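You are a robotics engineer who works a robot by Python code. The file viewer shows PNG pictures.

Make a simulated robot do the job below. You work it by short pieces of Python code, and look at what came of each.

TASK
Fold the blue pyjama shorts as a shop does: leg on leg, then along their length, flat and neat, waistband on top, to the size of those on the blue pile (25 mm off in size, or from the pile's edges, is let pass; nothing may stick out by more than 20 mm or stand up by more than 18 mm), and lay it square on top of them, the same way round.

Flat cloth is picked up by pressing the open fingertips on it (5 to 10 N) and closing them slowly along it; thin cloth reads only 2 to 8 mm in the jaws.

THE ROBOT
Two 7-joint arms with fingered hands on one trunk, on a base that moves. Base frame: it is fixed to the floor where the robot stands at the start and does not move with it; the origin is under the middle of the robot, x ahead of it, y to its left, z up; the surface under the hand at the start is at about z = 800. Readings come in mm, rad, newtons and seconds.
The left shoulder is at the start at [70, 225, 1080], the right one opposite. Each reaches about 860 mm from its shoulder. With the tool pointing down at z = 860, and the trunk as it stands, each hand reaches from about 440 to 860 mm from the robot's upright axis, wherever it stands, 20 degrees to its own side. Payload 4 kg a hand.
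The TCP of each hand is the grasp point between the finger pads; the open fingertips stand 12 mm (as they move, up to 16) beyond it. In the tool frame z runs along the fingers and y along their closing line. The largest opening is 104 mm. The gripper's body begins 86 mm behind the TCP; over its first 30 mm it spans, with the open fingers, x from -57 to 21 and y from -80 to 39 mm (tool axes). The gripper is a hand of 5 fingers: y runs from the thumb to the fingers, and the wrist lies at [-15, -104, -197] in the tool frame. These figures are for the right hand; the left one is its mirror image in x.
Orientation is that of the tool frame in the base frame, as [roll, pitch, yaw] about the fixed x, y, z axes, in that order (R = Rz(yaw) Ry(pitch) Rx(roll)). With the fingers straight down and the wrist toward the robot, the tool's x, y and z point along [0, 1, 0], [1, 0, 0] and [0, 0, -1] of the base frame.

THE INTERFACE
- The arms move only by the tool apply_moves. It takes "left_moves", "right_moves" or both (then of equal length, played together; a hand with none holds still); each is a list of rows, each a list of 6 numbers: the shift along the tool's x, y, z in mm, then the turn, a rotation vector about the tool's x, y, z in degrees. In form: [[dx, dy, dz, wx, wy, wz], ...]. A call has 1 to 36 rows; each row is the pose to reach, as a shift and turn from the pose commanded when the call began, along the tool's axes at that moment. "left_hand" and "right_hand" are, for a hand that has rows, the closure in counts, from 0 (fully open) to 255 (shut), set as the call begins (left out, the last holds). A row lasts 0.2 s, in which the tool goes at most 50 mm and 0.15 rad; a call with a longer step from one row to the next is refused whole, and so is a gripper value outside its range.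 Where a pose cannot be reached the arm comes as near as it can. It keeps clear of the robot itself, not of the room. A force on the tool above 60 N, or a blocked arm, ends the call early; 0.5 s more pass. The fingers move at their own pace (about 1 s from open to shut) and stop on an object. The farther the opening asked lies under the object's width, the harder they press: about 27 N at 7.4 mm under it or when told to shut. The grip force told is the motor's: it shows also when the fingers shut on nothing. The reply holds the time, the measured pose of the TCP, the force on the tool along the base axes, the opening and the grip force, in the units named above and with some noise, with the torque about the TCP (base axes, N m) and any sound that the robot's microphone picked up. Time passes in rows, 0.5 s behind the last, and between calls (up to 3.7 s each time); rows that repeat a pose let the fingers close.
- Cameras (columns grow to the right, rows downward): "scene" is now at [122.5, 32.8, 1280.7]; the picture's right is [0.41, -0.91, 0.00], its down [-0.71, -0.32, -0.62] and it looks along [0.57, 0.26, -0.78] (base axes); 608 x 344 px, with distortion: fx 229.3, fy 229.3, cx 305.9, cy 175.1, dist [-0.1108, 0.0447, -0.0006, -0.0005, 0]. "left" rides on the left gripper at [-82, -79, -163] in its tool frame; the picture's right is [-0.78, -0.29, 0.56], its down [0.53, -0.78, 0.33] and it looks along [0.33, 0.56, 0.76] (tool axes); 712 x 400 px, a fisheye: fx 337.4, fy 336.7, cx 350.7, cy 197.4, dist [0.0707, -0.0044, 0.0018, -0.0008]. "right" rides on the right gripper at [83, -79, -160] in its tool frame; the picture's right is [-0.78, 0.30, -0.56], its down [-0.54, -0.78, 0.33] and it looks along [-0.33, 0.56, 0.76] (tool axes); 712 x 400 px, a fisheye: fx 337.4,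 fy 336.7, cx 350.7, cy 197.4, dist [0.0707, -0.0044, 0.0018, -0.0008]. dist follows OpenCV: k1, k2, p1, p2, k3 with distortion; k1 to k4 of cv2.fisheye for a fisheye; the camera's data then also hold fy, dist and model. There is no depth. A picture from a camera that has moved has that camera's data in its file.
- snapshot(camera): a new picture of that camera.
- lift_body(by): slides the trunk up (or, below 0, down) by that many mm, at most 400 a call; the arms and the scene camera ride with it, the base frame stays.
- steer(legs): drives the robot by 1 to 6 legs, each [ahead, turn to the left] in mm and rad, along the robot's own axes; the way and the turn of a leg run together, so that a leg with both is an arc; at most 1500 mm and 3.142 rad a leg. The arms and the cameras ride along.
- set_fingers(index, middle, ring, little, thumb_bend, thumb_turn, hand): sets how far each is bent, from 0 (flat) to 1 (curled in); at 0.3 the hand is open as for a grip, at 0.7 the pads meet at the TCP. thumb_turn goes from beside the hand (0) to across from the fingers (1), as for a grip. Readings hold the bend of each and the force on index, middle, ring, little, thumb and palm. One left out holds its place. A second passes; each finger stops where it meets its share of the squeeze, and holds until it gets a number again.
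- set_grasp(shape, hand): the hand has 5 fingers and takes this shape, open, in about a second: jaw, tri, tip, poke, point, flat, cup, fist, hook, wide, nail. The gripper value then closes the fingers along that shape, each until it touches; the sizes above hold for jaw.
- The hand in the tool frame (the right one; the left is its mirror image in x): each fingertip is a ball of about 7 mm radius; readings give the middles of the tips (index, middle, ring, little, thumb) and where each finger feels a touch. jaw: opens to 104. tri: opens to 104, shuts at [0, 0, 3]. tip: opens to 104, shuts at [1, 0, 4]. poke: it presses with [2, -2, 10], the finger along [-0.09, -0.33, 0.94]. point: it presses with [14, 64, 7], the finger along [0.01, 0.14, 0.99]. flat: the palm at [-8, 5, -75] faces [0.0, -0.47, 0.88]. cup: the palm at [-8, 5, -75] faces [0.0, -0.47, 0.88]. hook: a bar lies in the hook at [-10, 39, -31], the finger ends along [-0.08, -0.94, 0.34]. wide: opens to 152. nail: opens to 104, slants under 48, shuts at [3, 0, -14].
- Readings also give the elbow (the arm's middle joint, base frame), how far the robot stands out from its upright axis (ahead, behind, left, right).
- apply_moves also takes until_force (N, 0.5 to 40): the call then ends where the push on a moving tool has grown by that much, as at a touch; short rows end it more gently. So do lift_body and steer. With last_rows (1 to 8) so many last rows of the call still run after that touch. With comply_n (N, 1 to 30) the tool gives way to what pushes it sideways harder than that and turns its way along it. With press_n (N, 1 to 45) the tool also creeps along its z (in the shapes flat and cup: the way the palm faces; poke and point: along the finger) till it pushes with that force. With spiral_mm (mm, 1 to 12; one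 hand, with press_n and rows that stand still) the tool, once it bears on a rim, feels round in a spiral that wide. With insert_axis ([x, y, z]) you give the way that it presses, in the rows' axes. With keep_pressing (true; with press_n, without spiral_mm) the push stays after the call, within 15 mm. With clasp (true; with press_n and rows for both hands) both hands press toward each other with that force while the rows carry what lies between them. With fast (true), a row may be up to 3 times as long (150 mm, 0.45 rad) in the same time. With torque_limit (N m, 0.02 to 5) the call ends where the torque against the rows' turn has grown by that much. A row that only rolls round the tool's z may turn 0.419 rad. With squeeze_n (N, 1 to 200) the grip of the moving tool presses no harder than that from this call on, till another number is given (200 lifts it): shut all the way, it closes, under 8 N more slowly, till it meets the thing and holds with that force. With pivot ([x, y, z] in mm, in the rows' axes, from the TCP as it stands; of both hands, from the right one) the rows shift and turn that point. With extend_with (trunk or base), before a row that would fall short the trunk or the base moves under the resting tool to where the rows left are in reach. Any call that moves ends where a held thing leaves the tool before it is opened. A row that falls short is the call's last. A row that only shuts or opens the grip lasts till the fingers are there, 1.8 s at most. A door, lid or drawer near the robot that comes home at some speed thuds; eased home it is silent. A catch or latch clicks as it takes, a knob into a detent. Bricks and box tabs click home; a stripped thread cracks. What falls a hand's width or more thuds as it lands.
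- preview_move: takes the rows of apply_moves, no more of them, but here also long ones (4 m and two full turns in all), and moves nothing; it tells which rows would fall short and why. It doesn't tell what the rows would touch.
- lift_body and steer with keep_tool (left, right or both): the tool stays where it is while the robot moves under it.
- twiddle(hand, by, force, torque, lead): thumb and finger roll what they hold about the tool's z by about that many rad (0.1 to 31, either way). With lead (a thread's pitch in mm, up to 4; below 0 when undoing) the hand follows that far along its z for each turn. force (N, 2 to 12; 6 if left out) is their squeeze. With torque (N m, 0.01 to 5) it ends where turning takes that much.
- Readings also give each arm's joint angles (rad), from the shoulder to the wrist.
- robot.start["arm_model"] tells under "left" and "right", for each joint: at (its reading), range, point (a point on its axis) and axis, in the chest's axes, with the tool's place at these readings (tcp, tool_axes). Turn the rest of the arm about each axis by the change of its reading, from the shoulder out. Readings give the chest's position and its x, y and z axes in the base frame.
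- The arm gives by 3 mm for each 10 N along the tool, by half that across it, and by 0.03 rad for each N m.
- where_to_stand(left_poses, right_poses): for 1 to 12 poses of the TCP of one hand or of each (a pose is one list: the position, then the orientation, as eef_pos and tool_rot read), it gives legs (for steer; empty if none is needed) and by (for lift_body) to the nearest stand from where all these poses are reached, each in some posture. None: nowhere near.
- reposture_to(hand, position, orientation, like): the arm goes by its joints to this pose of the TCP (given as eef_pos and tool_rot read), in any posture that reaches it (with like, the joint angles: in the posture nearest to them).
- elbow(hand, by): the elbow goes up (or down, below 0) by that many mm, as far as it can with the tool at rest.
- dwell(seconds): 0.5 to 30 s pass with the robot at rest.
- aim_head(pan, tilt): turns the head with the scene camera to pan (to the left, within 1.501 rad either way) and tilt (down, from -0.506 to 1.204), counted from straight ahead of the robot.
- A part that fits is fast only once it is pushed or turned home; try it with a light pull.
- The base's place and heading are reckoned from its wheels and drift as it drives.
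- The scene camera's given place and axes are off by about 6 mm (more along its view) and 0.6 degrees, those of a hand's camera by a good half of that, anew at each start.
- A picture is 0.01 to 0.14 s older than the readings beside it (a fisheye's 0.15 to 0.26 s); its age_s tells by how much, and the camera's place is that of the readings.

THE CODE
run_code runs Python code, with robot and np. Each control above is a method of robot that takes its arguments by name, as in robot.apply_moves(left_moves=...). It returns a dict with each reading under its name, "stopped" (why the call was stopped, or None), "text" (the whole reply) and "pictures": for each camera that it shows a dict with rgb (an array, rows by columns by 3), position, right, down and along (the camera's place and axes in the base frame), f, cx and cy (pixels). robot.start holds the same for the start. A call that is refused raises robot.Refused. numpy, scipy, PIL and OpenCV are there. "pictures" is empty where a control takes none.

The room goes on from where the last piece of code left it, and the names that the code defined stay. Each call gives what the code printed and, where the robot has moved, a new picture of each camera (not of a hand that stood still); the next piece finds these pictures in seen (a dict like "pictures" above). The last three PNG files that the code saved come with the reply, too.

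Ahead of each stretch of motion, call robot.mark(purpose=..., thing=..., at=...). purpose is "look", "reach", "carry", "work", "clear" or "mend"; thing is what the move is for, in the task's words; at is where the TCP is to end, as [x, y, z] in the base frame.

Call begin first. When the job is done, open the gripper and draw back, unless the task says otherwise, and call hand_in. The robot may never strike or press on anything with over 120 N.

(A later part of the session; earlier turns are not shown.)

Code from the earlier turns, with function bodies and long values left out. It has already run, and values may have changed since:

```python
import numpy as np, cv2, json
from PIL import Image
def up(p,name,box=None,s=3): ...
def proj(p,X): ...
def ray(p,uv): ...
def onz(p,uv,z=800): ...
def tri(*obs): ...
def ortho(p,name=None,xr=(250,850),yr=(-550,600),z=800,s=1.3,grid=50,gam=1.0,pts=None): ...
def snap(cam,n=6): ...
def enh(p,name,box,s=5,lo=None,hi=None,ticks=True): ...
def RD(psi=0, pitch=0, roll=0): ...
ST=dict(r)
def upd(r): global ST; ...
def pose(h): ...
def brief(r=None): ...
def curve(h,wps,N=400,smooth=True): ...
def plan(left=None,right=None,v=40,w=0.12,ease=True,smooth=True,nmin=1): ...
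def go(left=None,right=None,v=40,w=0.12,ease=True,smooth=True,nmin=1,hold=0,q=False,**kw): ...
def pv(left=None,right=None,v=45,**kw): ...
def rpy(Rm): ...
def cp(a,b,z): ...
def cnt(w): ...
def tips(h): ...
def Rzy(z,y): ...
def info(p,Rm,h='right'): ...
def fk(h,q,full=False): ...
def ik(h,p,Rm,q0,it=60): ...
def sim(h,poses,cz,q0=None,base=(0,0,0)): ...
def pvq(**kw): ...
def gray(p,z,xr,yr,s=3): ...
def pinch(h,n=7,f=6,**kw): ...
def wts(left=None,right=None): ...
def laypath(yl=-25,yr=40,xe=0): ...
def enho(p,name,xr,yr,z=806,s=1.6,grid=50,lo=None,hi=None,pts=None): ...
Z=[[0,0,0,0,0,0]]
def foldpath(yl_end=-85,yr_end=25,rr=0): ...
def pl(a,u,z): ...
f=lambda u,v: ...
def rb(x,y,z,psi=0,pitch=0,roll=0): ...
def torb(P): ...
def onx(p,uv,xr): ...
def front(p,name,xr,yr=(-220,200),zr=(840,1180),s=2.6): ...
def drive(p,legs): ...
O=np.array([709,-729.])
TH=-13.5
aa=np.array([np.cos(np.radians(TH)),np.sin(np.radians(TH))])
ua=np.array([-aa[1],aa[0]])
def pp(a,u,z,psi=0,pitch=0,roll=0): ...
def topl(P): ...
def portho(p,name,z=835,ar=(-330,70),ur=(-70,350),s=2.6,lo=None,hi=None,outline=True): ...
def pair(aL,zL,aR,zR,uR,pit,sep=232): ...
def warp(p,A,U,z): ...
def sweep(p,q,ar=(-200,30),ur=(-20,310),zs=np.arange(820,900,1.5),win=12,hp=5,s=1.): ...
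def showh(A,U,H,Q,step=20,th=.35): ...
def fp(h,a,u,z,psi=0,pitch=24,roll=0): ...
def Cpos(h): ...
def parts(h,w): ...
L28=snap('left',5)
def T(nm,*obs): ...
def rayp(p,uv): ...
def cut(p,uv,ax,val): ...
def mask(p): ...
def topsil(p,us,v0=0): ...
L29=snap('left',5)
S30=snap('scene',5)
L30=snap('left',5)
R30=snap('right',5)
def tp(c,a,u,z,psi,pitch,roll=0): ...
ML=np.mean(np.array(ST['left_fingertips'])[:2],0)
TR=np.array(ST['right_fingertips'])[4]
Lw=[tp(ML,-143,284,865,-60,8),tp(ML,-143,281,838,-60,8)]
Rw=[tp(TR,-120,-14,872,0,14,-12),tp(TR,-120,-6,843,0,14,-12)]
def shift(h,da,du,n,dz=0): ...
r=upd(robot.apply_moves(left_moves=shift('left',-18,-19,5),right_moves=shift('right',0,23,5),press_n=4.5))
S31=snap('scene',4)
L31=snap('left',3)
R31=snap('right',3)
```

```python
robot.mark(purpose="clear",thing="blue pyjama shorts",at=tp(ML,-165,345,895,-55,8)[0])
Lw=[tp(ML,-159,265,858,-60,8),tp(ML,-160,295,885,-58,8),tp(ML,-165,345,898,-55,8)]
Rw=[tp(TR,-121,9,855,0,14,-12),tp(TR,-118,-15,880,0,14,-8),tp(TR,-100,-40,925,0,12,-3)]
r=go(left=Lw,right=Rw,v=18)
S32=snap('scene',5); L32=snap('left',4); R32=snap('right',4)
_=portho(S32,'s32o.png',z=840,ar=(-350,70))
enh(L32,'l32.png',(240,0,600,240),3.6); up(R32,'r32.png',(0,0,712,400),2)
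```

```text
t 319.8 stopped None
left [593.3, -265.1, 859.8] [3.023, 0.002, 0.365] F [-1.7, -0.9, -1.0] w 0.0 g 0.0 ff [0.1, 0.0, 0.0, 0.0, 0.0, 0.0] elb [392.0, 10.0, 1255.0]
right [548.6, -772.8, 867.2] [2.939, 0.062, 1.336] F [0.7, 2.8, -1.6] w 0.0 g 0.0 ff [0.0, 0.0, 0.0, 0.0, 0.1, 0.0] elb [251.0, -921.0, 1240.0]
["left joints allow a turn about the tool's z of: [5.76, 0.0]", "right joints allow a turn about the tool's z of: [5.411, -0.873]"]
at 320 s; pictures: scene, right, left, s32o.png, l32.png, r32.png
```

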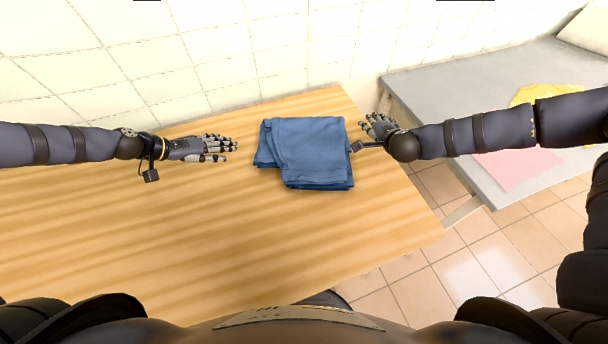

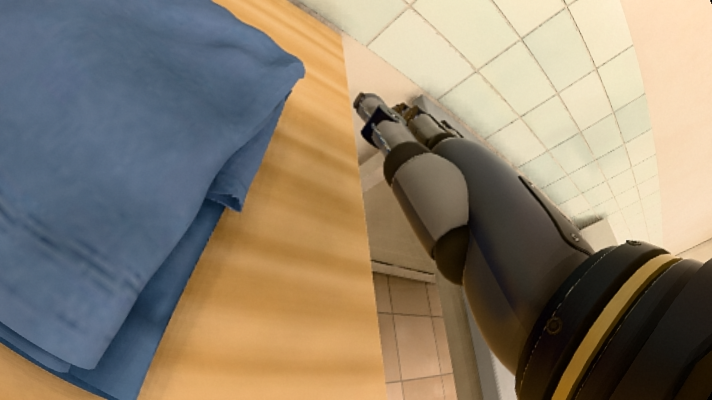

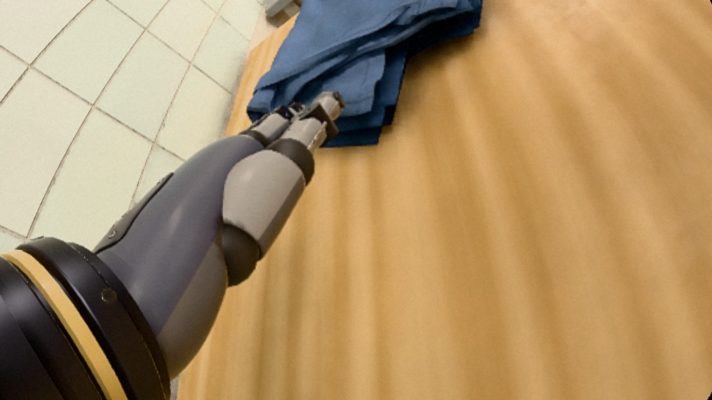

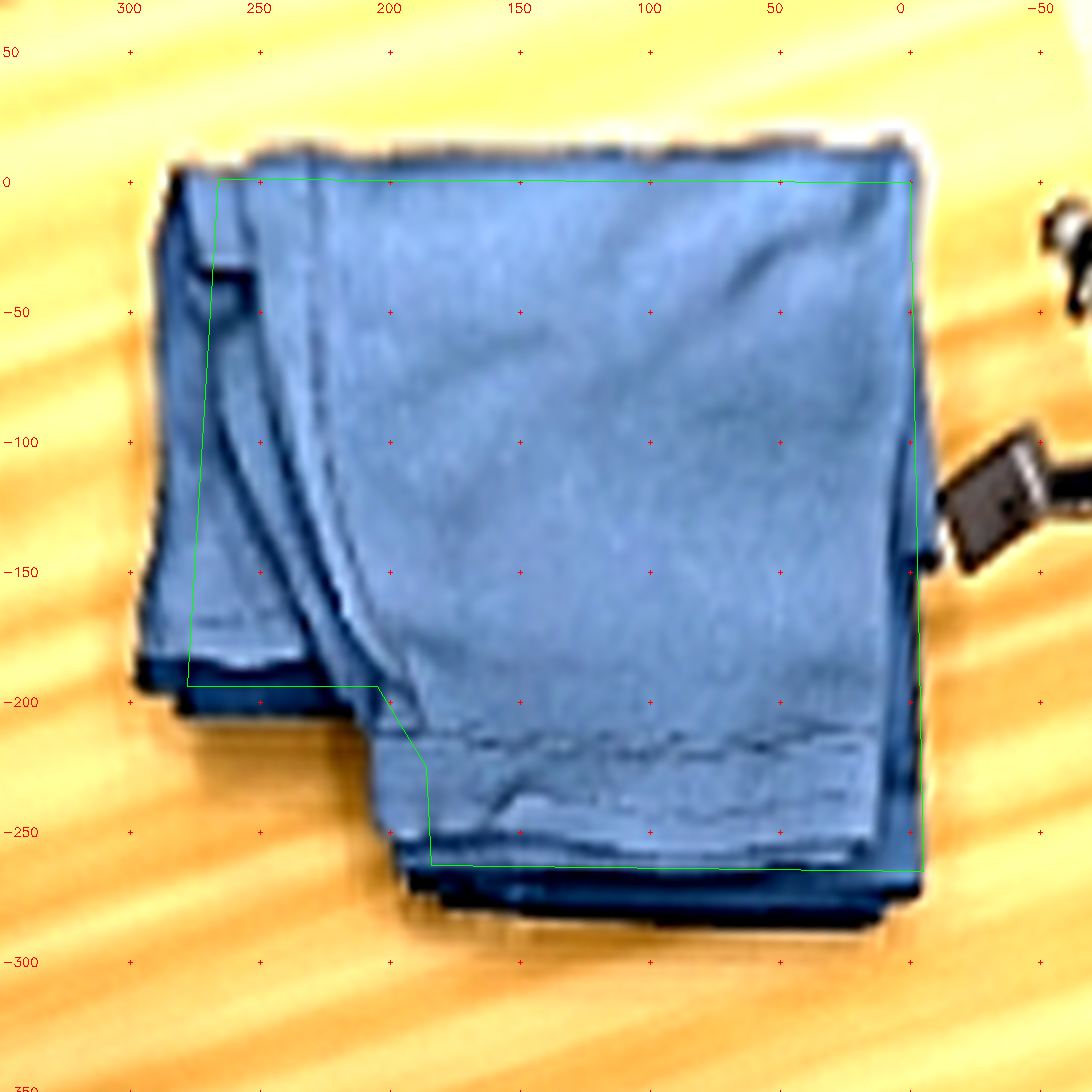

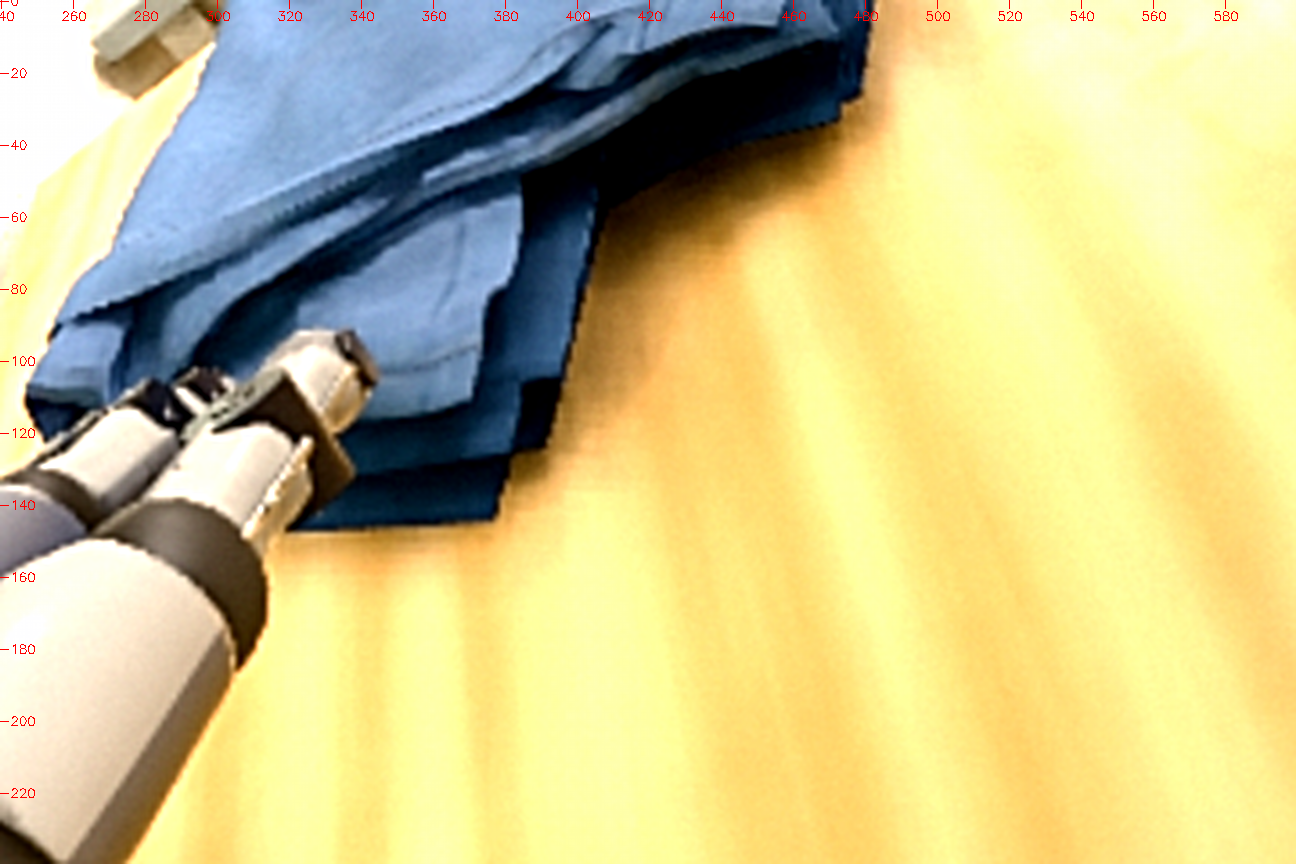

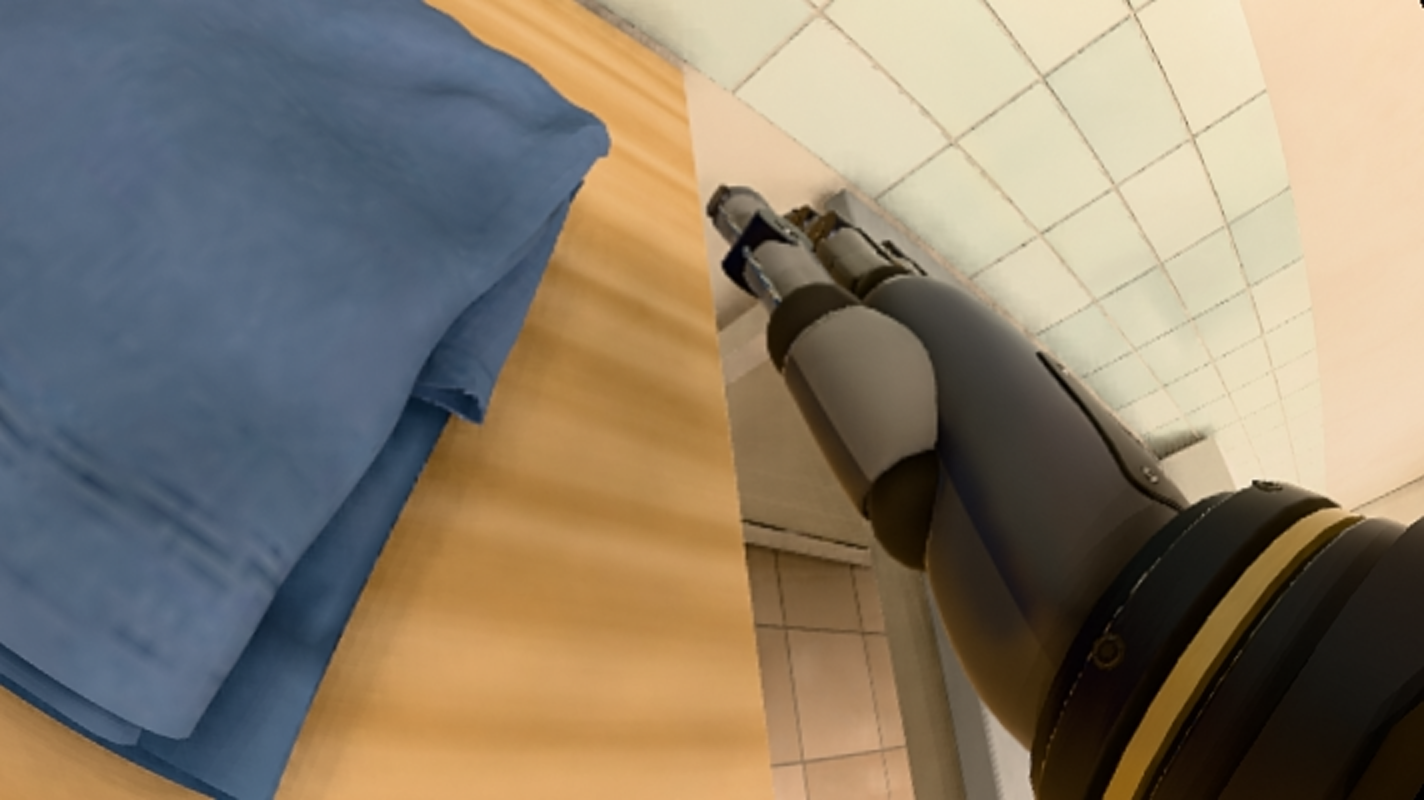

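```python
enh(R32,'r32.png',(170,30,330,250),5.5)
print('cams',topl(L32['position']),topl(R32['position']))
print('hem R',[cut(R32,(243,208),2,z).tolist() for z in(830,840)],'pile edge',[cut(R32,uv,2,827).tolist() for uv in((225,207),(195,268),(165,330),(140,395))])
print('waist edge',[cut(R32,uv,2,848).tolist() for uv in((305,72),(285,95),(240,150),(205,200),(170,252),(135,300),(94,369))])
T('pile outer',(L32,(381,126)),(L30,(391.5,180)))
print('pile inner',cut(L32,(396,105),2,822),'outer',cut(L32,(381,126),2,817),'ours',[cut(L32,(371,111),2,z).tolist() for z in (828,835,842)],[cut(L32,(345,116),2,z).tolist() for z in (828,835,842)])
print('ours S',[cut(S32,(254.3,161.3),2,z).tolist() for z in (828,835,842)],'pile S',cut(S32,(258.5,166),2,822))
sl=topsil(R32,range(216,304,10)); print('R32 fold a=-5',[cut(R32,uv,0,-5)[1:].tolist() for uv in sl])
sl=topsil(S32,range(264,346,5),100); print('S32 fold a=-5',[cut(S32,uv,0,-5)[1:].tolist() for uv in sl])
```

```text
cams [-345.  457. 1004.] [-255.   13. 1002.]
hem R [[-128.0, -18.0, 830.0], [-136.0, -16.0, 840.0]] pile edge [[-133.0, -8.0, 827.0], [-178.0, -10.0, 827.0], [-215.0, -11.0, 827.0], [-249.0, -13.0, 827.0]]
waist edge [[20.0, -2.0, 848.0], [-29.0, 1.0, 848.0], [-106.0, 4.0, 848.0], [-151.0, 5.0, 848.0], [-187.0, 6.0, 848.0], [-215.0, 9.0, 848.0], [-249.0, 11.0, 848.0]]
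pile outer [-182.  295.  816.] [0.8, 0.8]
pile inner [-198.  280.  822.] outer [-184.  296.  817.] ours [[-178.0, 287.0, 828.0], [-185.0, 293.0, 835.0], [-191.0, 300.0, 842.0]] [[-148.0, 285.0, 828.0], [-156.0, 292.0, 835.0], [-163.0, 299.0, 842.0]]
ours S [[-173.0, 297.0, 828.0], [-178.0, 295.0, 835.0], [-183.0, 293.0, 842.0]] pile S [-187.  283.  822.]
R32 fold a=-5 [[91.0, 859.0], [81.0, 861.0], [70.0, 860.0], [61.0, 862.0], [52.0, 864.0], [43.0, 865.0], [31.0, 864.0], [22.0, 865.0], [12.0, 866.0]]
S32 fold a=-5 [[279.0, 842.0], [261.0, 846.0], [242.0, 855.0], [225.0, 855.0], [207.0, 850.0], [190.0, 854.0], [172.0, 854.0], [155.0, 854.0], [138.0, 853.0], [120.0, 853.0], [103.0, 853.0], [85.0, 853.0], [68.0, 853.0], [51.0, 857.0], [33.0, 857.0], [16.0, 857.0], [-9.0, 803.0]]
at 320 s; pictures: r32.png
```

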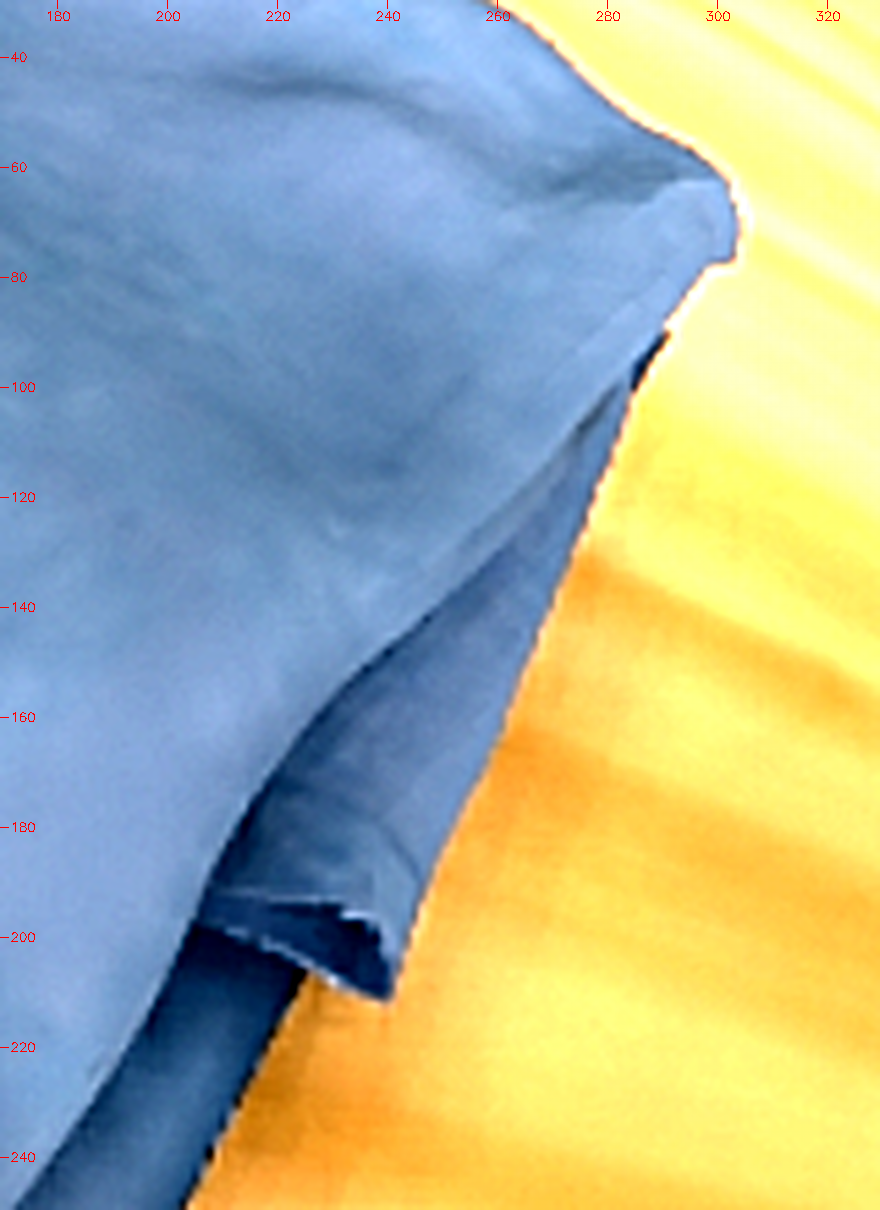

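```python
Lw=[fp('left',-225,260,912,-58,18),fp('left',-240,178,895,-62,24),fp('left',-240,175,853,-62,24)]
Rw=[fp('right',-55,-20,915,0,16),fp('right',-44,20,898,0,19),fp('right',-44,22,862,0,19)]
parts('left',Lw[-1]); parts('right',Rw[-1])
t=robot.preview_move(**plan(left=Lw,right=Rw,v=26))['text']; print([l for l in t.split('\n') if 'fingertips' not in l])
if 'every row is in reach' in t:
    robot.mark(purpose="work",thing="blue pyjama shorts",at=Rw[-1][0])
    r=go(left=Lw,right=Rw,v=26,q=True)
    r=upd(robot.apply_moves(left_moves=Z*16,right_moves=Z*16,press_n=20)); brief(r); print(Cpos('left'),Cpos('right')); print(topl(tips('left')),topl(tips('right')))
    cl,cr=Cpos('left'),Cpos('right')
    robot.mark(purpose="clear",thing="blue pyjama shorts",at=fp('left',-190,350,835,-62,27)[0])
    Lw=[fp('left',cl[0],cl[1]+2,885,-62,24),fp('left',-225,290,890,-62,25),fp('left',-200,365,865,-62,27),fp('left',-195,375,835,-62,27)]
    Rw=[fp('right',cr[0],cr[1],890,0,19),fp('right',-55,-30,915,0,16),fp('right',-70,-75,925,0,13),fp('right',-75,-85,928,0,12)]
    r=go(left=Lw,right=Rw,v=26); print(Cpos('left'),Cpos('right'))
    S33=snap('scene',5); L33=snap('left',4); R33=snap('right',4)
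    print(topl(L33['position']),topl(R33['position']))
    up(L33,'l33.png',(0,0,712,400),2); up(R33,'r33.png',(0,0,712,400),2); _=portho(S33,'s33o.png',z=840,ar=(-350,70))
```

```text
left cam [-410.  295.  904.] wrist [-342.  373.  926.] tips [[-246.0, 137.0, 850.0], [-222.0, 138.0, 848.0], [-207.0, 157.0, 849.0], [-199.0, 190.0, 851.0], [-293.0, 163.0, 855.0]]
right cam [-225.  116.  929.] wrist [-260.   19.  954.] tips [[-14.0, 45.0, 856.0], [-4.0, 24.0, 854.0], [-13.0, 1.0, 856.0], [-38.0, -21.0, 860.0], [-58.0, 74.0, 865.0]]
['right hand would fall short: row 12 (row 12: joint 3, 5 at its end (1 is at the shoulder); short by 8.0 mm and 0.017 rad; another posture of the arm reaches the last pose; with extend_with the robot looks for a place from which the rows are in reach)']
at 320 s; pictures: scene
```

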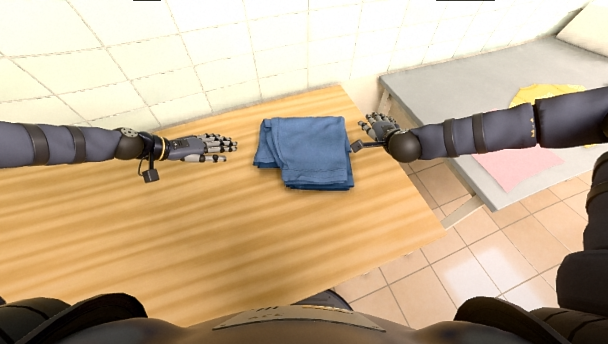

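```python
Lw=[fp('left',-225,260,912,-58,18),fp('left',-240,178,895,-62,24),fp('left',-240,175,853,-62,24)]
for psi,pit,ro in ((-6,18,0),(-8,18,-3),(-6,15,0)):
    Rw=[fp('right',-55,-20,915,psi/2,15),fp('right',-42,22,898,psi,pit,ro),fp('right',-42,24,862,psi,pit,ro)]
    t=robot.preview_move(**plan(left=Lw+[Lw[-1]],right=Rw+[fp('right',-44,24,846,psi,pit,ro)],v=26))['text']
    if 'every row is in reach' in t: break
print(psi,pit,ro,'every row is in reach' in t); parts('right',Rw[-1])
if 'every row is in reach' in t:
    robot.mark(purpose="work",thing="blue pyjama shorts",at=Rw[-1][0])
    r=go(left=Lw,right=Rw,v=26,q=True)
    r=upd(robot.apply_moves(left_moves=Z*16,right_moves=Z*16,press_n=20)); brief(r); print(Cpos('left'),Cpos('right')); print(topl(tips('left')),topl(tips('right')))
    cl,cr=Cpos('left'),Cpos('right')
    robot.mark(purpose="clear",thing="blue pyjama shorts",at=fp('left',-195,375,835,-62,27)[0])
    Lw=[fp('left',cl[0],cl[1]+2,885,-62,24),fp('left',-225,290,890,-62,25),fp('left',-200,365,865,-62,27),fp('left',-195,375,835,-62,27)]
    Rw=[fp('right',cr[0],cr[1],890,psi,pit,ro),fp('right',-55,-30,915,psi/2,15),fp('right',-70,-75,925,0,13),fp('right',-75,-85,928,0,12)]
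    r=go(left=Lw,right=Rw,v=26); print(Cpos('left'),Cpos('right'))
    S33=snap('scene',5); L33=snap('left',4); R33=snap('right',4)
    print(topl(L33['position']),topl(R33['position']))
    up(L33,'l33.png',(0,0,712,400),2); up(R33,'r33.png',(0,0,712,400),2); _=portho(S33,'s33o.png',z=840,ar=(-350,70))
```

```text
-6 18 0 True
right cam [-211.  136.  932.] wrist [-255.   43.  958.] tips [[-10.0, 44.0, 855.0], [-2.0, 21.0, 853.0], [-14.0, 0.0, 855.0], [-41.0, -19.0, 859.0], [-51.0, 77.0, 865.0]]
t 326.3 stopped None
left [494.1, -460.8, 776.5] [2.667, -0.012, 0.254] F [1.3, -1.8, 19.6] w 0.0 g 0.1 ff [0.0, 0.0, 0.0, 0.1, 0.0, 0.0] elb [366.0, -26.0, 1052.0]
right [624.7, -665.8, 785.9] [2.782, -0.005, 1.222] F [7.7, 1.7, 19.0] w 0.0 g 0.1 ff [0.0, 0.0, 0.0, 0.0, 0.1, 0.0] elb [344.0, -799.0, 1159.0]
["left joints allow a turn about the tool's z of: [4.538, -3.316]", "right joints allow a turn about the tool's z of: [2.094, 0.0]"]
[-241.  177.  844.] [-47.  24. 848.]
[[-248.  138.  844.]
 [-223.  140.  844.]
 [-207.  158.  842.]
 [-200.  192.  843.]
 [-294.  165.  844.]] [[-14.  45. 843.]
 [ -5.  22. 843.]
 [-18.  -0. 843.]
 [-46. -19. 846.]
 [-57.  78. 850.]]
t 329.3 stopped None
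left [583.1, -275.2, 759.2] [2.723, 0.009, 0.249] F [-0.4, -0.8, -0.1] w 95.9 g 0.0 ff [0.0, 0.1, 0.1, 0.0, 0.0, 0.1] elb [350.0, 18.0, 1097.0]
right [562.5, -768.7, 863.5] [2.976, 0.002, 1.34] F [0.7, 2.7, -0.5] w 95.9 g 0.1 ff [0.1, 0.0, 0.0, 0.1, 0.1, 0.1] elb [238.0, -931.0, 1210.0]
["left joints allow a turn about the tool's z of: [4.363, -3.84]", "right joints allow a turn about the tool's z of: [5.585, -0.873]"]
[-195.  376.  824.] [-71. -84. 915.]
[-369.  493.  869.] [-238.   11. 1008.]
at 329 s; pictures: scene, right, left, l33.png, r33.png, s33o.png
```

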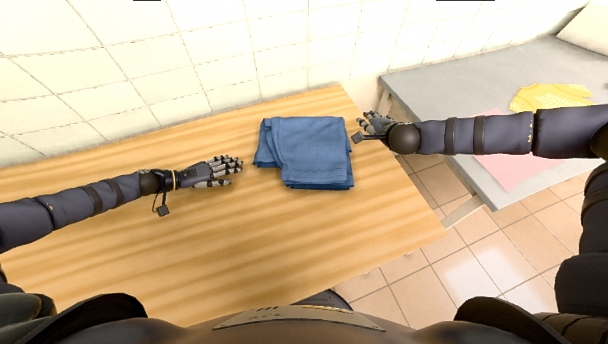

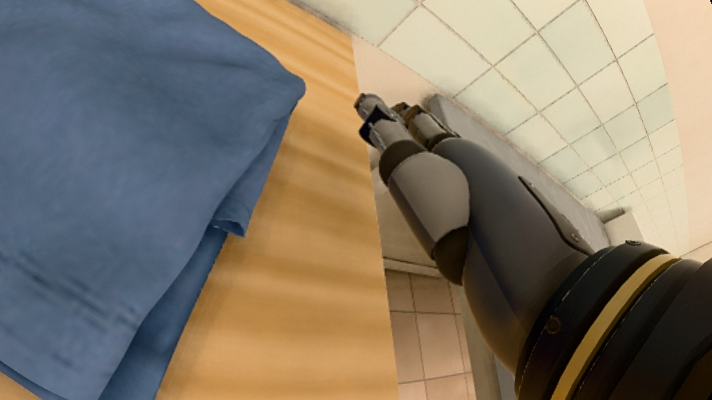

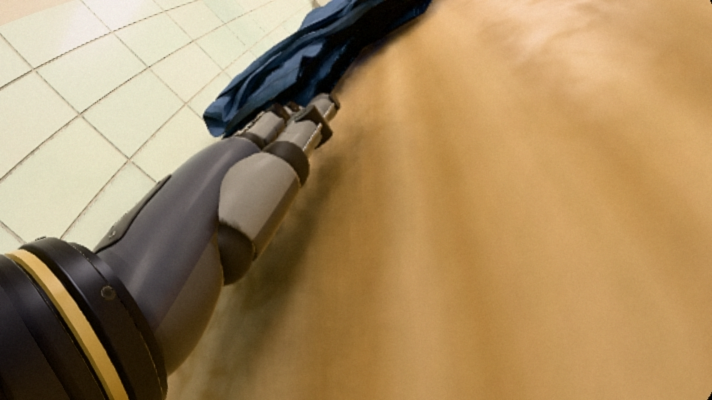

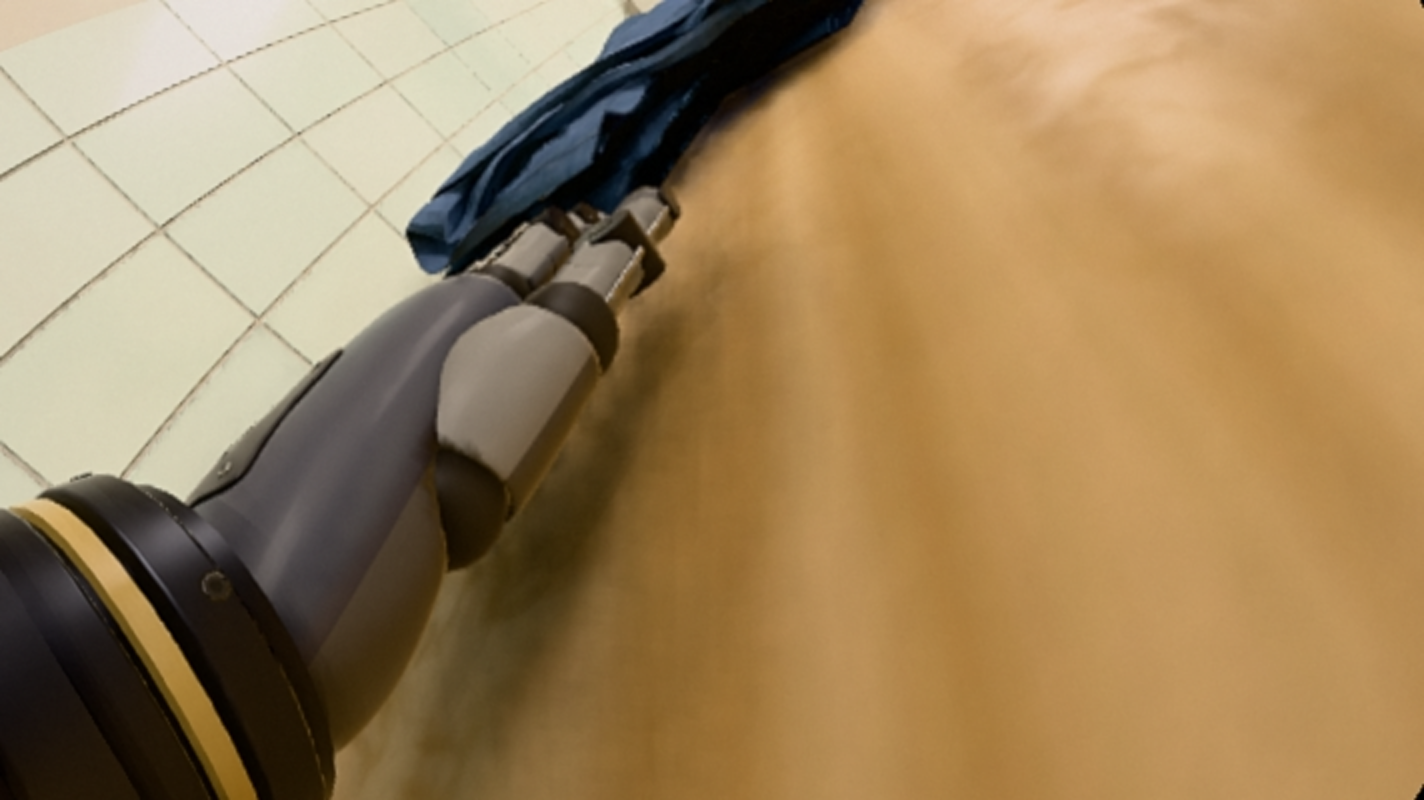

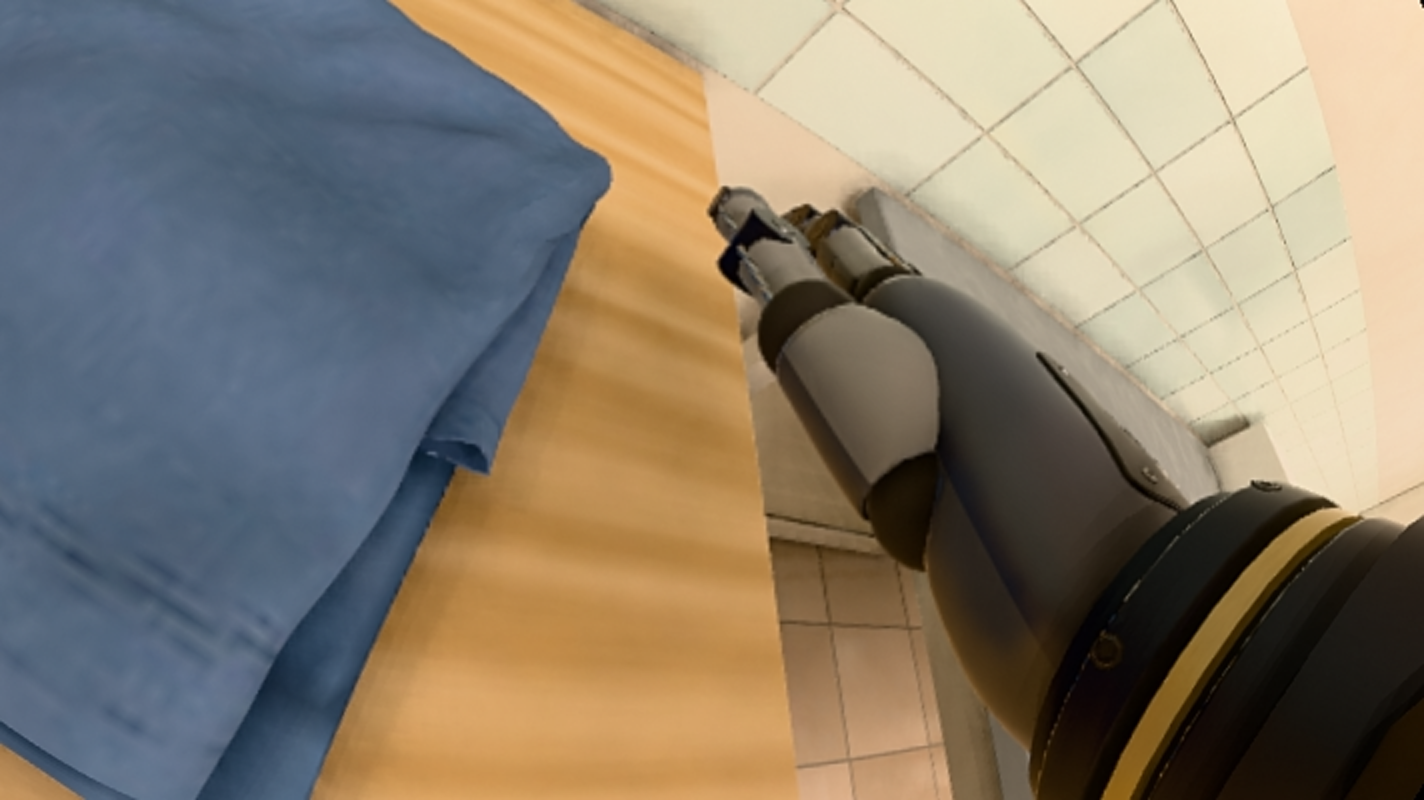

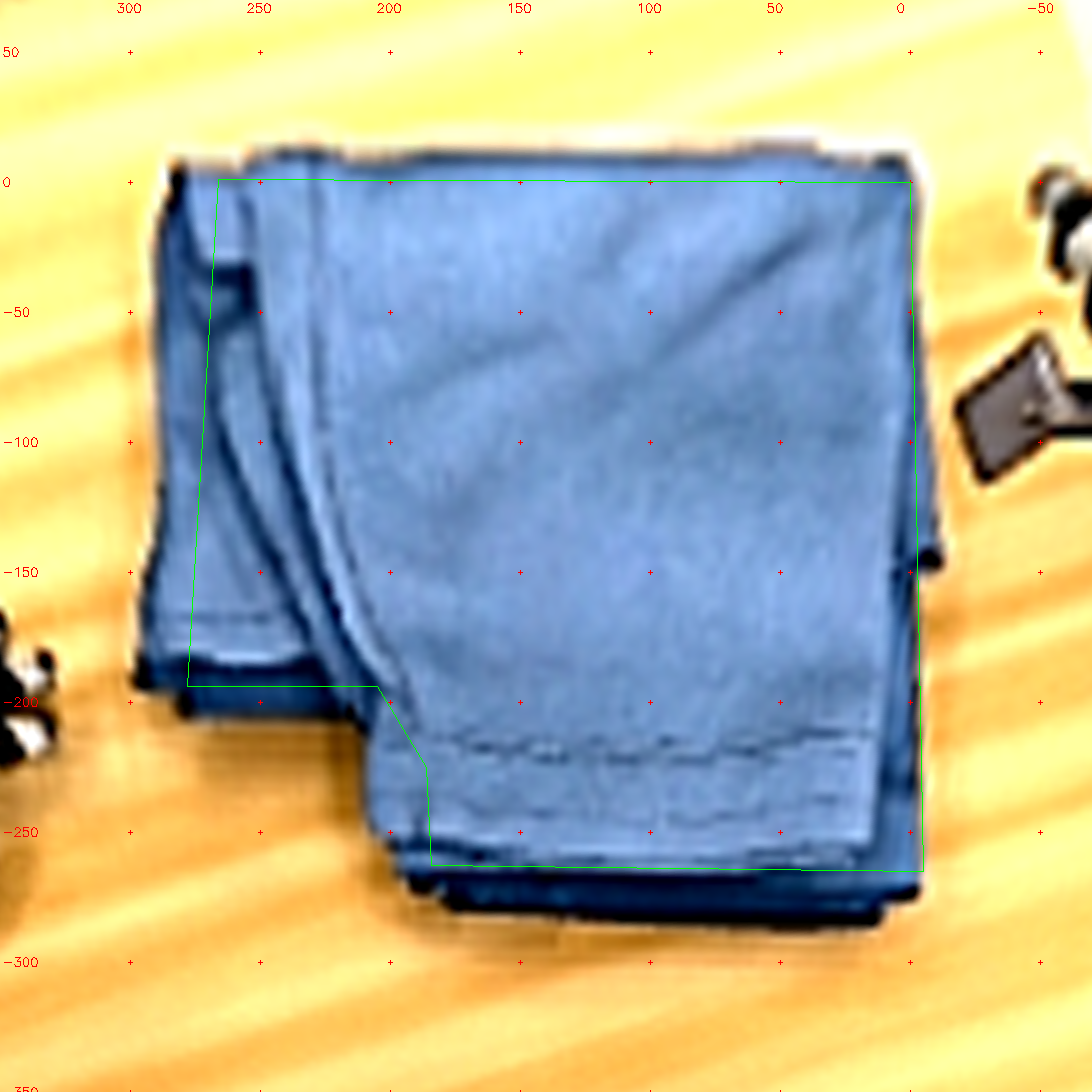

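```python
def side(p,name,u,ar=(-320,60),zr=(790,900),s=3.6):
    Zg,A=np.meshgrid(np.arange(zr[1],zr[0],-1/s),np.arange(ar[1],ar[0],-1/s),indexing='ij')
    P=np.concatenate([O+A[...,None]*aa+u*ua,Zg[...,None]],-1)
    im=np.clip(p['rgb'].astype(float)*1.6,0,255).astype(np.uint8)
    uv=proj(p,P).astype(np.float32); o=np.ascontiguousarray(cv2.remap(im,uv[...,0],uv[...,1],cv2.INTER_CUBIC))
    for z in range(800,zr[1],10):
        r_=int((zr[1]-z)*s); cv2.putText(o,str(z),(2,r_+4),0,0.42,(255,0,0),1)
        for a in range(-300,ar[1],25): cv2.drawMarker(o,(int((ar[1]-a)*s),r_),(255,0,0),0,4,1)
    for a in range(-300,ar[1],50): cv2.putText(o,str(a),(int((ar[1]-a)*s)-14,12),0,0.42,(255,0,0),1)
    if name: Image.fromarray(o).save(name)
    return o
Image.fromarray(np.vstack([side(L33,None,250),side(L33,None,120,ar=(-320,60))])).save('side.png')
sl=topsil(L33,range(206,330,6))
for uv in sl: print(uv,[cut(L33,uv,1,u).tolist() for u in(270,200,100,5)])
sl=topsil(R33,range(200,304,10)); print('R33 fold a=-5',[cut(R33,uv,0,-5)[1:].tolist() for uv in sl])
```

```text
(206, np.float64(108.5)) [[-37.0, 270.0, 867.0], [67.0, 200.0, 866.0], [215.0, 100.0, 865.0], [356.0, 5.0, 863.0]]
(212, np.float64(102.5)) [[-54.0, 270.0, 866.0], [45.0, 200.0, 866.0], [186.0, 100.0, 864.0], [320.0, 5.0, 863.0]]
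(218, np.float64(97.5)) [[-68.0, 270.0, 866.0], [27.0, 200.0, 864.0], [161.0, 100.0, 863.0], [290.0, 5.0, 861.0]]
(224, np.float64(88.5)) [[-86.0, 270.0, 868.0], [3.0, 200.0, 867.0], [130.0, 100.0, 867.0], [250.0, 5.0, 866.0]]
(230, np.float64(82.5)) [[-99.0, 270.0, 868.0], [-15.0, 200.0, 867.0], [106.0, 100.0, 867.0], [221.0, 5.0, 866.0]]
(236, np.float64(75.5)) [[-113.0, 270.0, 868.0], [-33.0, 200.0, 868.0], [82.0, 100.0, 868.0], [191.0, 5.0, 868.0]]
(242, np.float64(71.5)) [[-123.0, 270.0, 867.0], [-46.0, 200.0, 867.0], [64.0, 100.0, 866.0], [169.0, 5.0, 865.0]]
(248, np.float64(66.5)) [[-133.0, 270.0, 867.0], [-60.0, 200.0, 866.0], [46.0, 100.0, 865.0], [146.0, 5.0, 864.0]]
(254, np.float64(60.5)) [[-144.0, 270.0, 867.0], [-74.0, 200.0, 866.0], [26.0, 100.0, 865.0], [122.0, 5.0, 864.0]]
(260, np.float64(56.5)) [[-153.0, 270.0, 866.0], [-86.0, 200.0, 865.0], [11.0, 100.0, 863.0], [103.0, 5.0, 862.0]]
(266, np.float64(51.5)) [[-162.0, 270.0, 866.0], [-98.0, 200.0, 864.0], [-5.0, 100.0, 863.0], [82.0, 5.0, 861.0]]
(272, np.float64(47.5)) [[-170.0, 270.0, 865.0], [-108.0, 200.0, 863.0], [-20.0, 100.0, 861.0], [65.0, 5.0, 859.0]]
(278, np.float64(43.5)) [[-178.0, 270.0, 864.0], [-119.0, 200.0, 862.0], [-33.0, 100.0, 860.0], [48.0, 5.0, 858.0]]
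(284, np.float64(39.5)) [[-186.0, 270.0, 863.0], [-129.0, 200.0, 861.0], [-47.0, 100.0, 858.0], [31.0, 5.0, 856.0]]
(290, np.float64(36.5)) [[-193.0, 270.0, 862.0], [-137.0, 200.0, 859.0], [-58.0, 100.0, 856.0], [17.0, 5.0, 853.0]]
(296, np.float64(34.5)) [[-198.0, 270.0, 860.0], [-145.0, 200.0, 857.0], [-69.0, 100.0, 853.0], [4.0, 5.0, 849.0]]
(302, np.float64(22.5)) [[-210.0, 270.0, 864.0], [-161.0, 200.0, 862.0], [-90.0, 100.0, 860.0], [-22.0, 5.0, 858.0]]
(308, np.float64(13.5)) [[-220.0, 270.0, 866.0], [-173.0, 200.0, 865.0], [-107.0, 100.0, 864.0], [-43.0, 5.0, 863.0]]
(314, np.float64(8.5)) [[-227.0, 270.0, 866.0], [-182.0, 200.0, 865.0], [-119.0, 100.0, 864.0], [-58.0, 5.0, 863.0]]
(320, np.float64(6.5)) [[-232.0, 270.0, 865.0], [-189.0, 200.0, 863.0], [-127.0, 100.0, 861.0], [-69.0, 5.0, 859.0]]
(326, np.float64(4.5)) [[-237.0, 270.0, 863.0], [-195.0, 200.0, 861.0], [-136.0, 100.0, 858.0], [-80.0, 5.0, 856.0]]
R33 fold a=-5 [[107.0, 858.0], [96.0, 857.0], [86.0, 857.0], [77.0, 858.0], [67.0, 858.0], [57.0, 859.0], [48.0, 859.0], [38.0, 859.0], [27.0, 857.0], [16.0, 856.0], [7.0, 857.0]]
at 329 s; pictures: side.png
```

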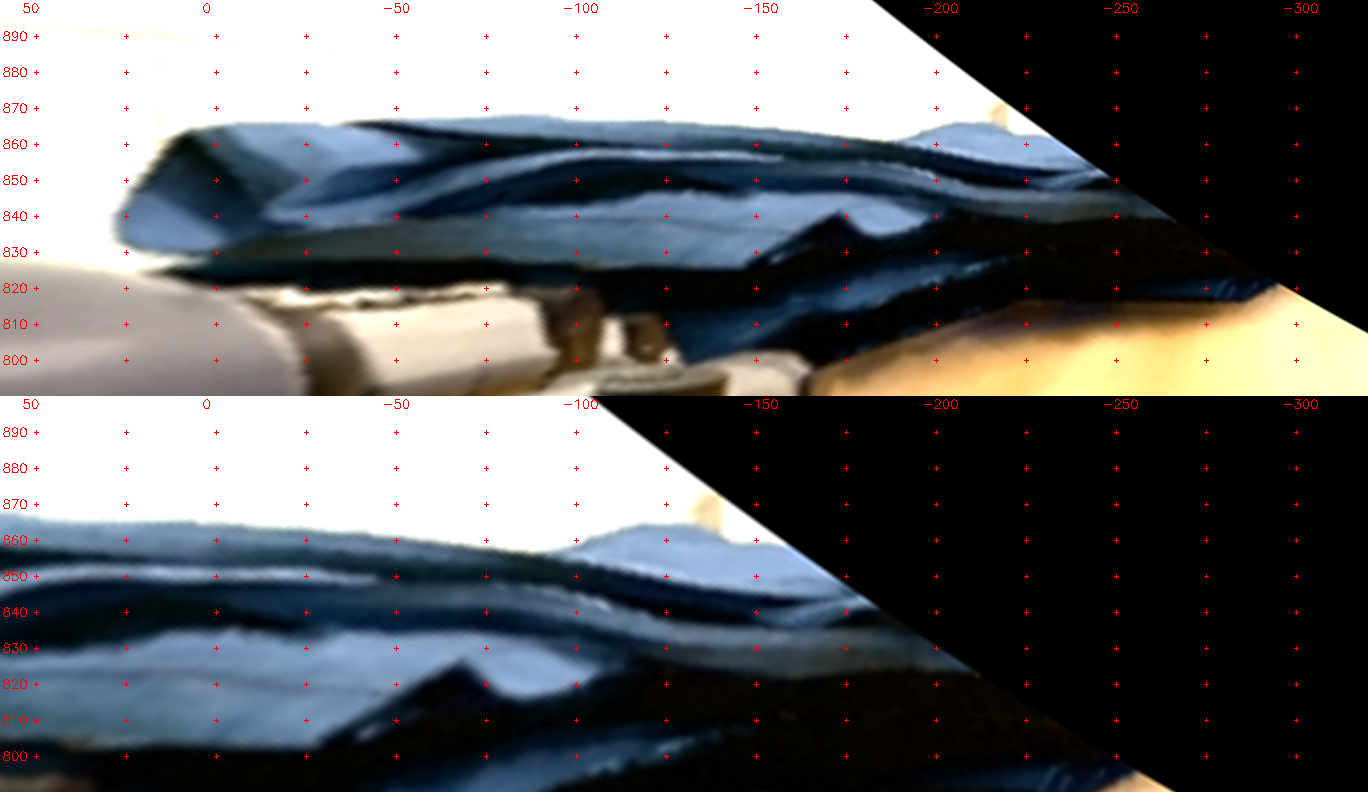

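```python
def ok(**k):
    t=robot.preview_move(**plan(v=26,**k))['text']; return 'every row is in reach' in t
Lw=[fp('left',-170,360,890,-55,26),fp('left',-60,262,900,-32,24),fp('left',-42,240,885,-28,24),fp('left',-42,240,858,-28,24)]
for psi,pit,ro in ((-6,20,0),(-8,20,-3),(-6,17,0),(-10,16,0)):
    Rw=[fp('right',-85,-45,915,psi/2,14),fp('right',-105,35,905,psi,pit,ro),fp('right',-108,48,888,psi,pit,ro),fp('right',-108,48,860,psi,pit,ro)]
    g=ok(left=Lw+[fp('left',-44,240,846,-28,24)],right=Rw+[fp('right',-110,48,846,psi,pit,ro)])
    if g: break
print(psi,pit,ro,g); parts('left',Lw[-1]); parts('right',Rw[-1])
if g:
    robot.mark(purpose="work",thing="blue pyjama shorts",at=Lw[-1][0])
    r=go(left=Lw,right=Rw,v=28,q=True)
    r=upd(robot.apply_moves(left_moves=Z*15,right_moves=Z*15,press_n=24)); brief(r); print(topl(tips('left')),topl(tips('right')))
    cl,cr=Cpos('left'),Cpos('right')
    robot.mark(purpose="work",thing="blue pyjama shorts",at=fp('left',-128,222,850,-35,25)[0])
    Lw=[fp('left',cl[0],cl[1],890,-28,24),fp('left',-120,224,895,-35,25),fp('left',-128,222,864,-35,25)]
    Rw=[fp('right',cr[0],cr[1],895,psi,pit,ro),fp('right',-85,-45,922,psi/2,14),fp('right',-75,-85,928,0,12)]
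    r=go(left=Lw,right=Rw,v=28,q=True)
    r=upd(robot.apply_moves(left_moves=Z*15,press_n=24)); brief(r); print(topl(tips('left')))
    cl=Cpos('left')
    robot.mark(purpose="look",thing="blue pyjama shorts",at=fp('left',-165,385,835,-72,27)[0])
    r=go(left=[fp('left',cl[0],cl[1]+2,890,-35,25),fp('left',-150,320,890,-55,26),fp('left',-165,378,865,-70,27),fp('left',-165,385,835,-72,27)],v=28,q=True); print(Cpos('left'))
    S34=snap('scene',5); L34=snap('left',4); R34=snap('right',4)
    print(topl(L34['position']))
    side(L34,'side.png',250); up(R34,'r34.png',(0,0,712,400),2); _=portho(S34,'s34o.png',z=840,ar=(-350,70))
    for uv in topsil(L34,range(170,330,8)): print(uv,[cut(L34,uv,1,u).tolist() for u in(270,200,100,5)])
```

```text
-6 20 0 True
left cam [-250.  244.  909.] wrist [-237.  347.  931.] tips [[-27.0, 205.0, 854.0], [-6.0, 219.0, 853.0], [-4.0, 243.0, 854.0], [-15.0, 274.0, 857.0], [-79.0, 201.0, 860.0]]
right cam [-279.  160.  924.] wrist [-324.   68.  948.] tips [[-76.0, 69.0, 854.0], [-67.0, 45.0, 853.0], [-79.0, 25.0, 854.0], [-105.0, 4.0, 858.0], [-117.0, 101.0, 863.0]]
t 335.7 stopped None
left [681.2, -463.8, 780.1] [2.676, 0.006, 0.857] F [0.9, -1.9, 23.6] w 0.0 g 0.0 ff [0.1, 0.0, 0.0, 0.0, 0.0, 0.0] elb [410.0, -99.0, 1046.0]
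right [569.2, -628.7, 782.8] [2.731, -0.005, 1.222] F [9.4, 0.3, 23.5] w 0.0 g 0.0 ff [0.0, 0.1, 0.0, 0.0, 0.0, 0.0] elb [360.0, -763.0, 1170.0]
["left joints allow a turn about the tool's z of: [5.411, -3.316]", "right joints allow a turn about the tool's z of: [5.411, 0.0]"]
[[-28. 206. 845.]
 [ -8. 222. 844.]
 [ -6. 245. 845.]
 [-17. 276. 847.]
 [-81. 202. 847.]] [[ -80.   68.  844.]
 [ -72.   44.  845.]
 [ -83.   23.  844.]
 [-112.    4.  846.]
 [-122.  101.  848.]]
t 342.1 stopped None
left [597.8, -456.3, 780.8] [2.688, -0.005, 0.716] F [1.2, -2.2, 25.0] w 0.0 g 0.1 ff [0.0, 0.0, 0.0, 0.0, 0.0, 0.1] elb [388.0, -54.0, 1051.0]
right [562.3, -768.2, 855.6] [2.991, -0.005, 1.343] F [-1.3, 1.8, -1.2] w 95.9 g 0.2 ff [0.1, 0.1, 0.1, 0.0, 0.0, 0.0] elb [239.0, -930.0, 1203.0]
["left joints allow a turn about the tool's z of: [5.236, -3.491]"]
[[-117.  186.  845.]
 [ -95.  198.  845.]
 [ -90.  221.  846.]
 [ -98.  254.  846.]
 [-171.  188.  847.]]
[-167.  386.  820.]
[-316.  531.  868.]
(202, np.float64(111.5)) [[-34.0, 270.0, 860.0], [41.0, 200.0, 858.0], [149.0, 100.0, 854.0], [251.0, 5.0, 851.0]]
(210, np.float64(102.5)) [[-53.0, 270.0, 861.0], [18.0, 200.0, 859.0], [119.0, 100.0, 856.0], [214.0, 5.0, 854.0]]
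(218, np.float64(93.5)) [[-70.0, 270.0, 862.0], [-4.0, 200.0, 860.0], [90.0, 100.0, 858.0], [180.0, 5.0, 856.0]]
(226, np.float64(83.5)) [[-87.0, 270.0, 864.0], [-26.0, 200.0, 863.0], [62.0, 100.0, 861.0], [146.0, 5.0, 860.0]]
(234, np.float64(74.5)) [[-102.0, 270.0, 865.0], [-45.0, 200.0, 864.0], [37.0, 100.0, 863.0], [115.0, 5.0, 862.0]]
(242, np.float64(69.5)) [[-113.0, 270.0, 864.0], [-59.0, 200.0, 862.0], [19.0, 100.0, 861.0], [93.0, 5.0, 859.0]]
(250, np.float64(64.5)) [[-124.0, 270.0, 862.0], [-72.0, 200.0, 861.0], [1.0, 100.0, 858.0], [71.0, 5.0, 856.0]]
(258, np.float64(58.5)) [[-135.0, 270.0, 862.0], [-86.0, 200.0, 860.0], [-17.0, 100.0, 857.0], [49.0, 5.0, 855.0]]
(266, np.float64(52.5)) [[-145.0, 270.0, 861.0], [-100.0, 200.0, 859.0], [-34.0, 100.0, 856.0], [28.0, 5.0, 854.0]]
(274, np.float64(45.5)) [[-156.0, 270.0, 861.0], [-114.0, 200.0, 859.0], [-52.0, 100.0, 857.0], [6.0, 5.0, 854.0]]
(282, np.float64(33.5)) [[-170.0, 270.0, 865.0], [-131.0, 200.0, 864.0], [-75.0, 100.0, 862.0], [-22.0, 5.0, 861.0]]
(290, np.float64(26.5)) [[-180.0, 270.0, 865.0], [-143.0, 200.0, 864.0], [-91.0, 100.0, 863.0], [-42.0, 5.0, 862.0]]
(298, np.float64(23.5)) [[-187.0, 270.0, 863.0], [-153.0, 200.0, 861.0], [-104.0, 100.0, 859.0], [-57.0, 5.0, 857.0]]
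(306, np.float64(21.5)) [[-194.0, 270.0, 860.0], [-161.0, 200.0, 858.0], [-115.0, 100.0, 855.0], [-70.0, 5.0, 852.0]]
(314, np.float64(15.5)) [[-203.0, 270.0, 860.0], [-172.0, 200.0, 858.0], [-129.0, 100.0, 855.0], [-88.0, 5.0, 852.0]]
(322, np.float64(8.5)) [[-212.0, 270.0, 861.0], [-184.0, 200.0, 859.0], [-144.0, 100.0, 856.0], [-106.0, 5.0, 853.0]]
at 345 s; pictures: scene, right, left, side.png, r34.png, s34o.png
```

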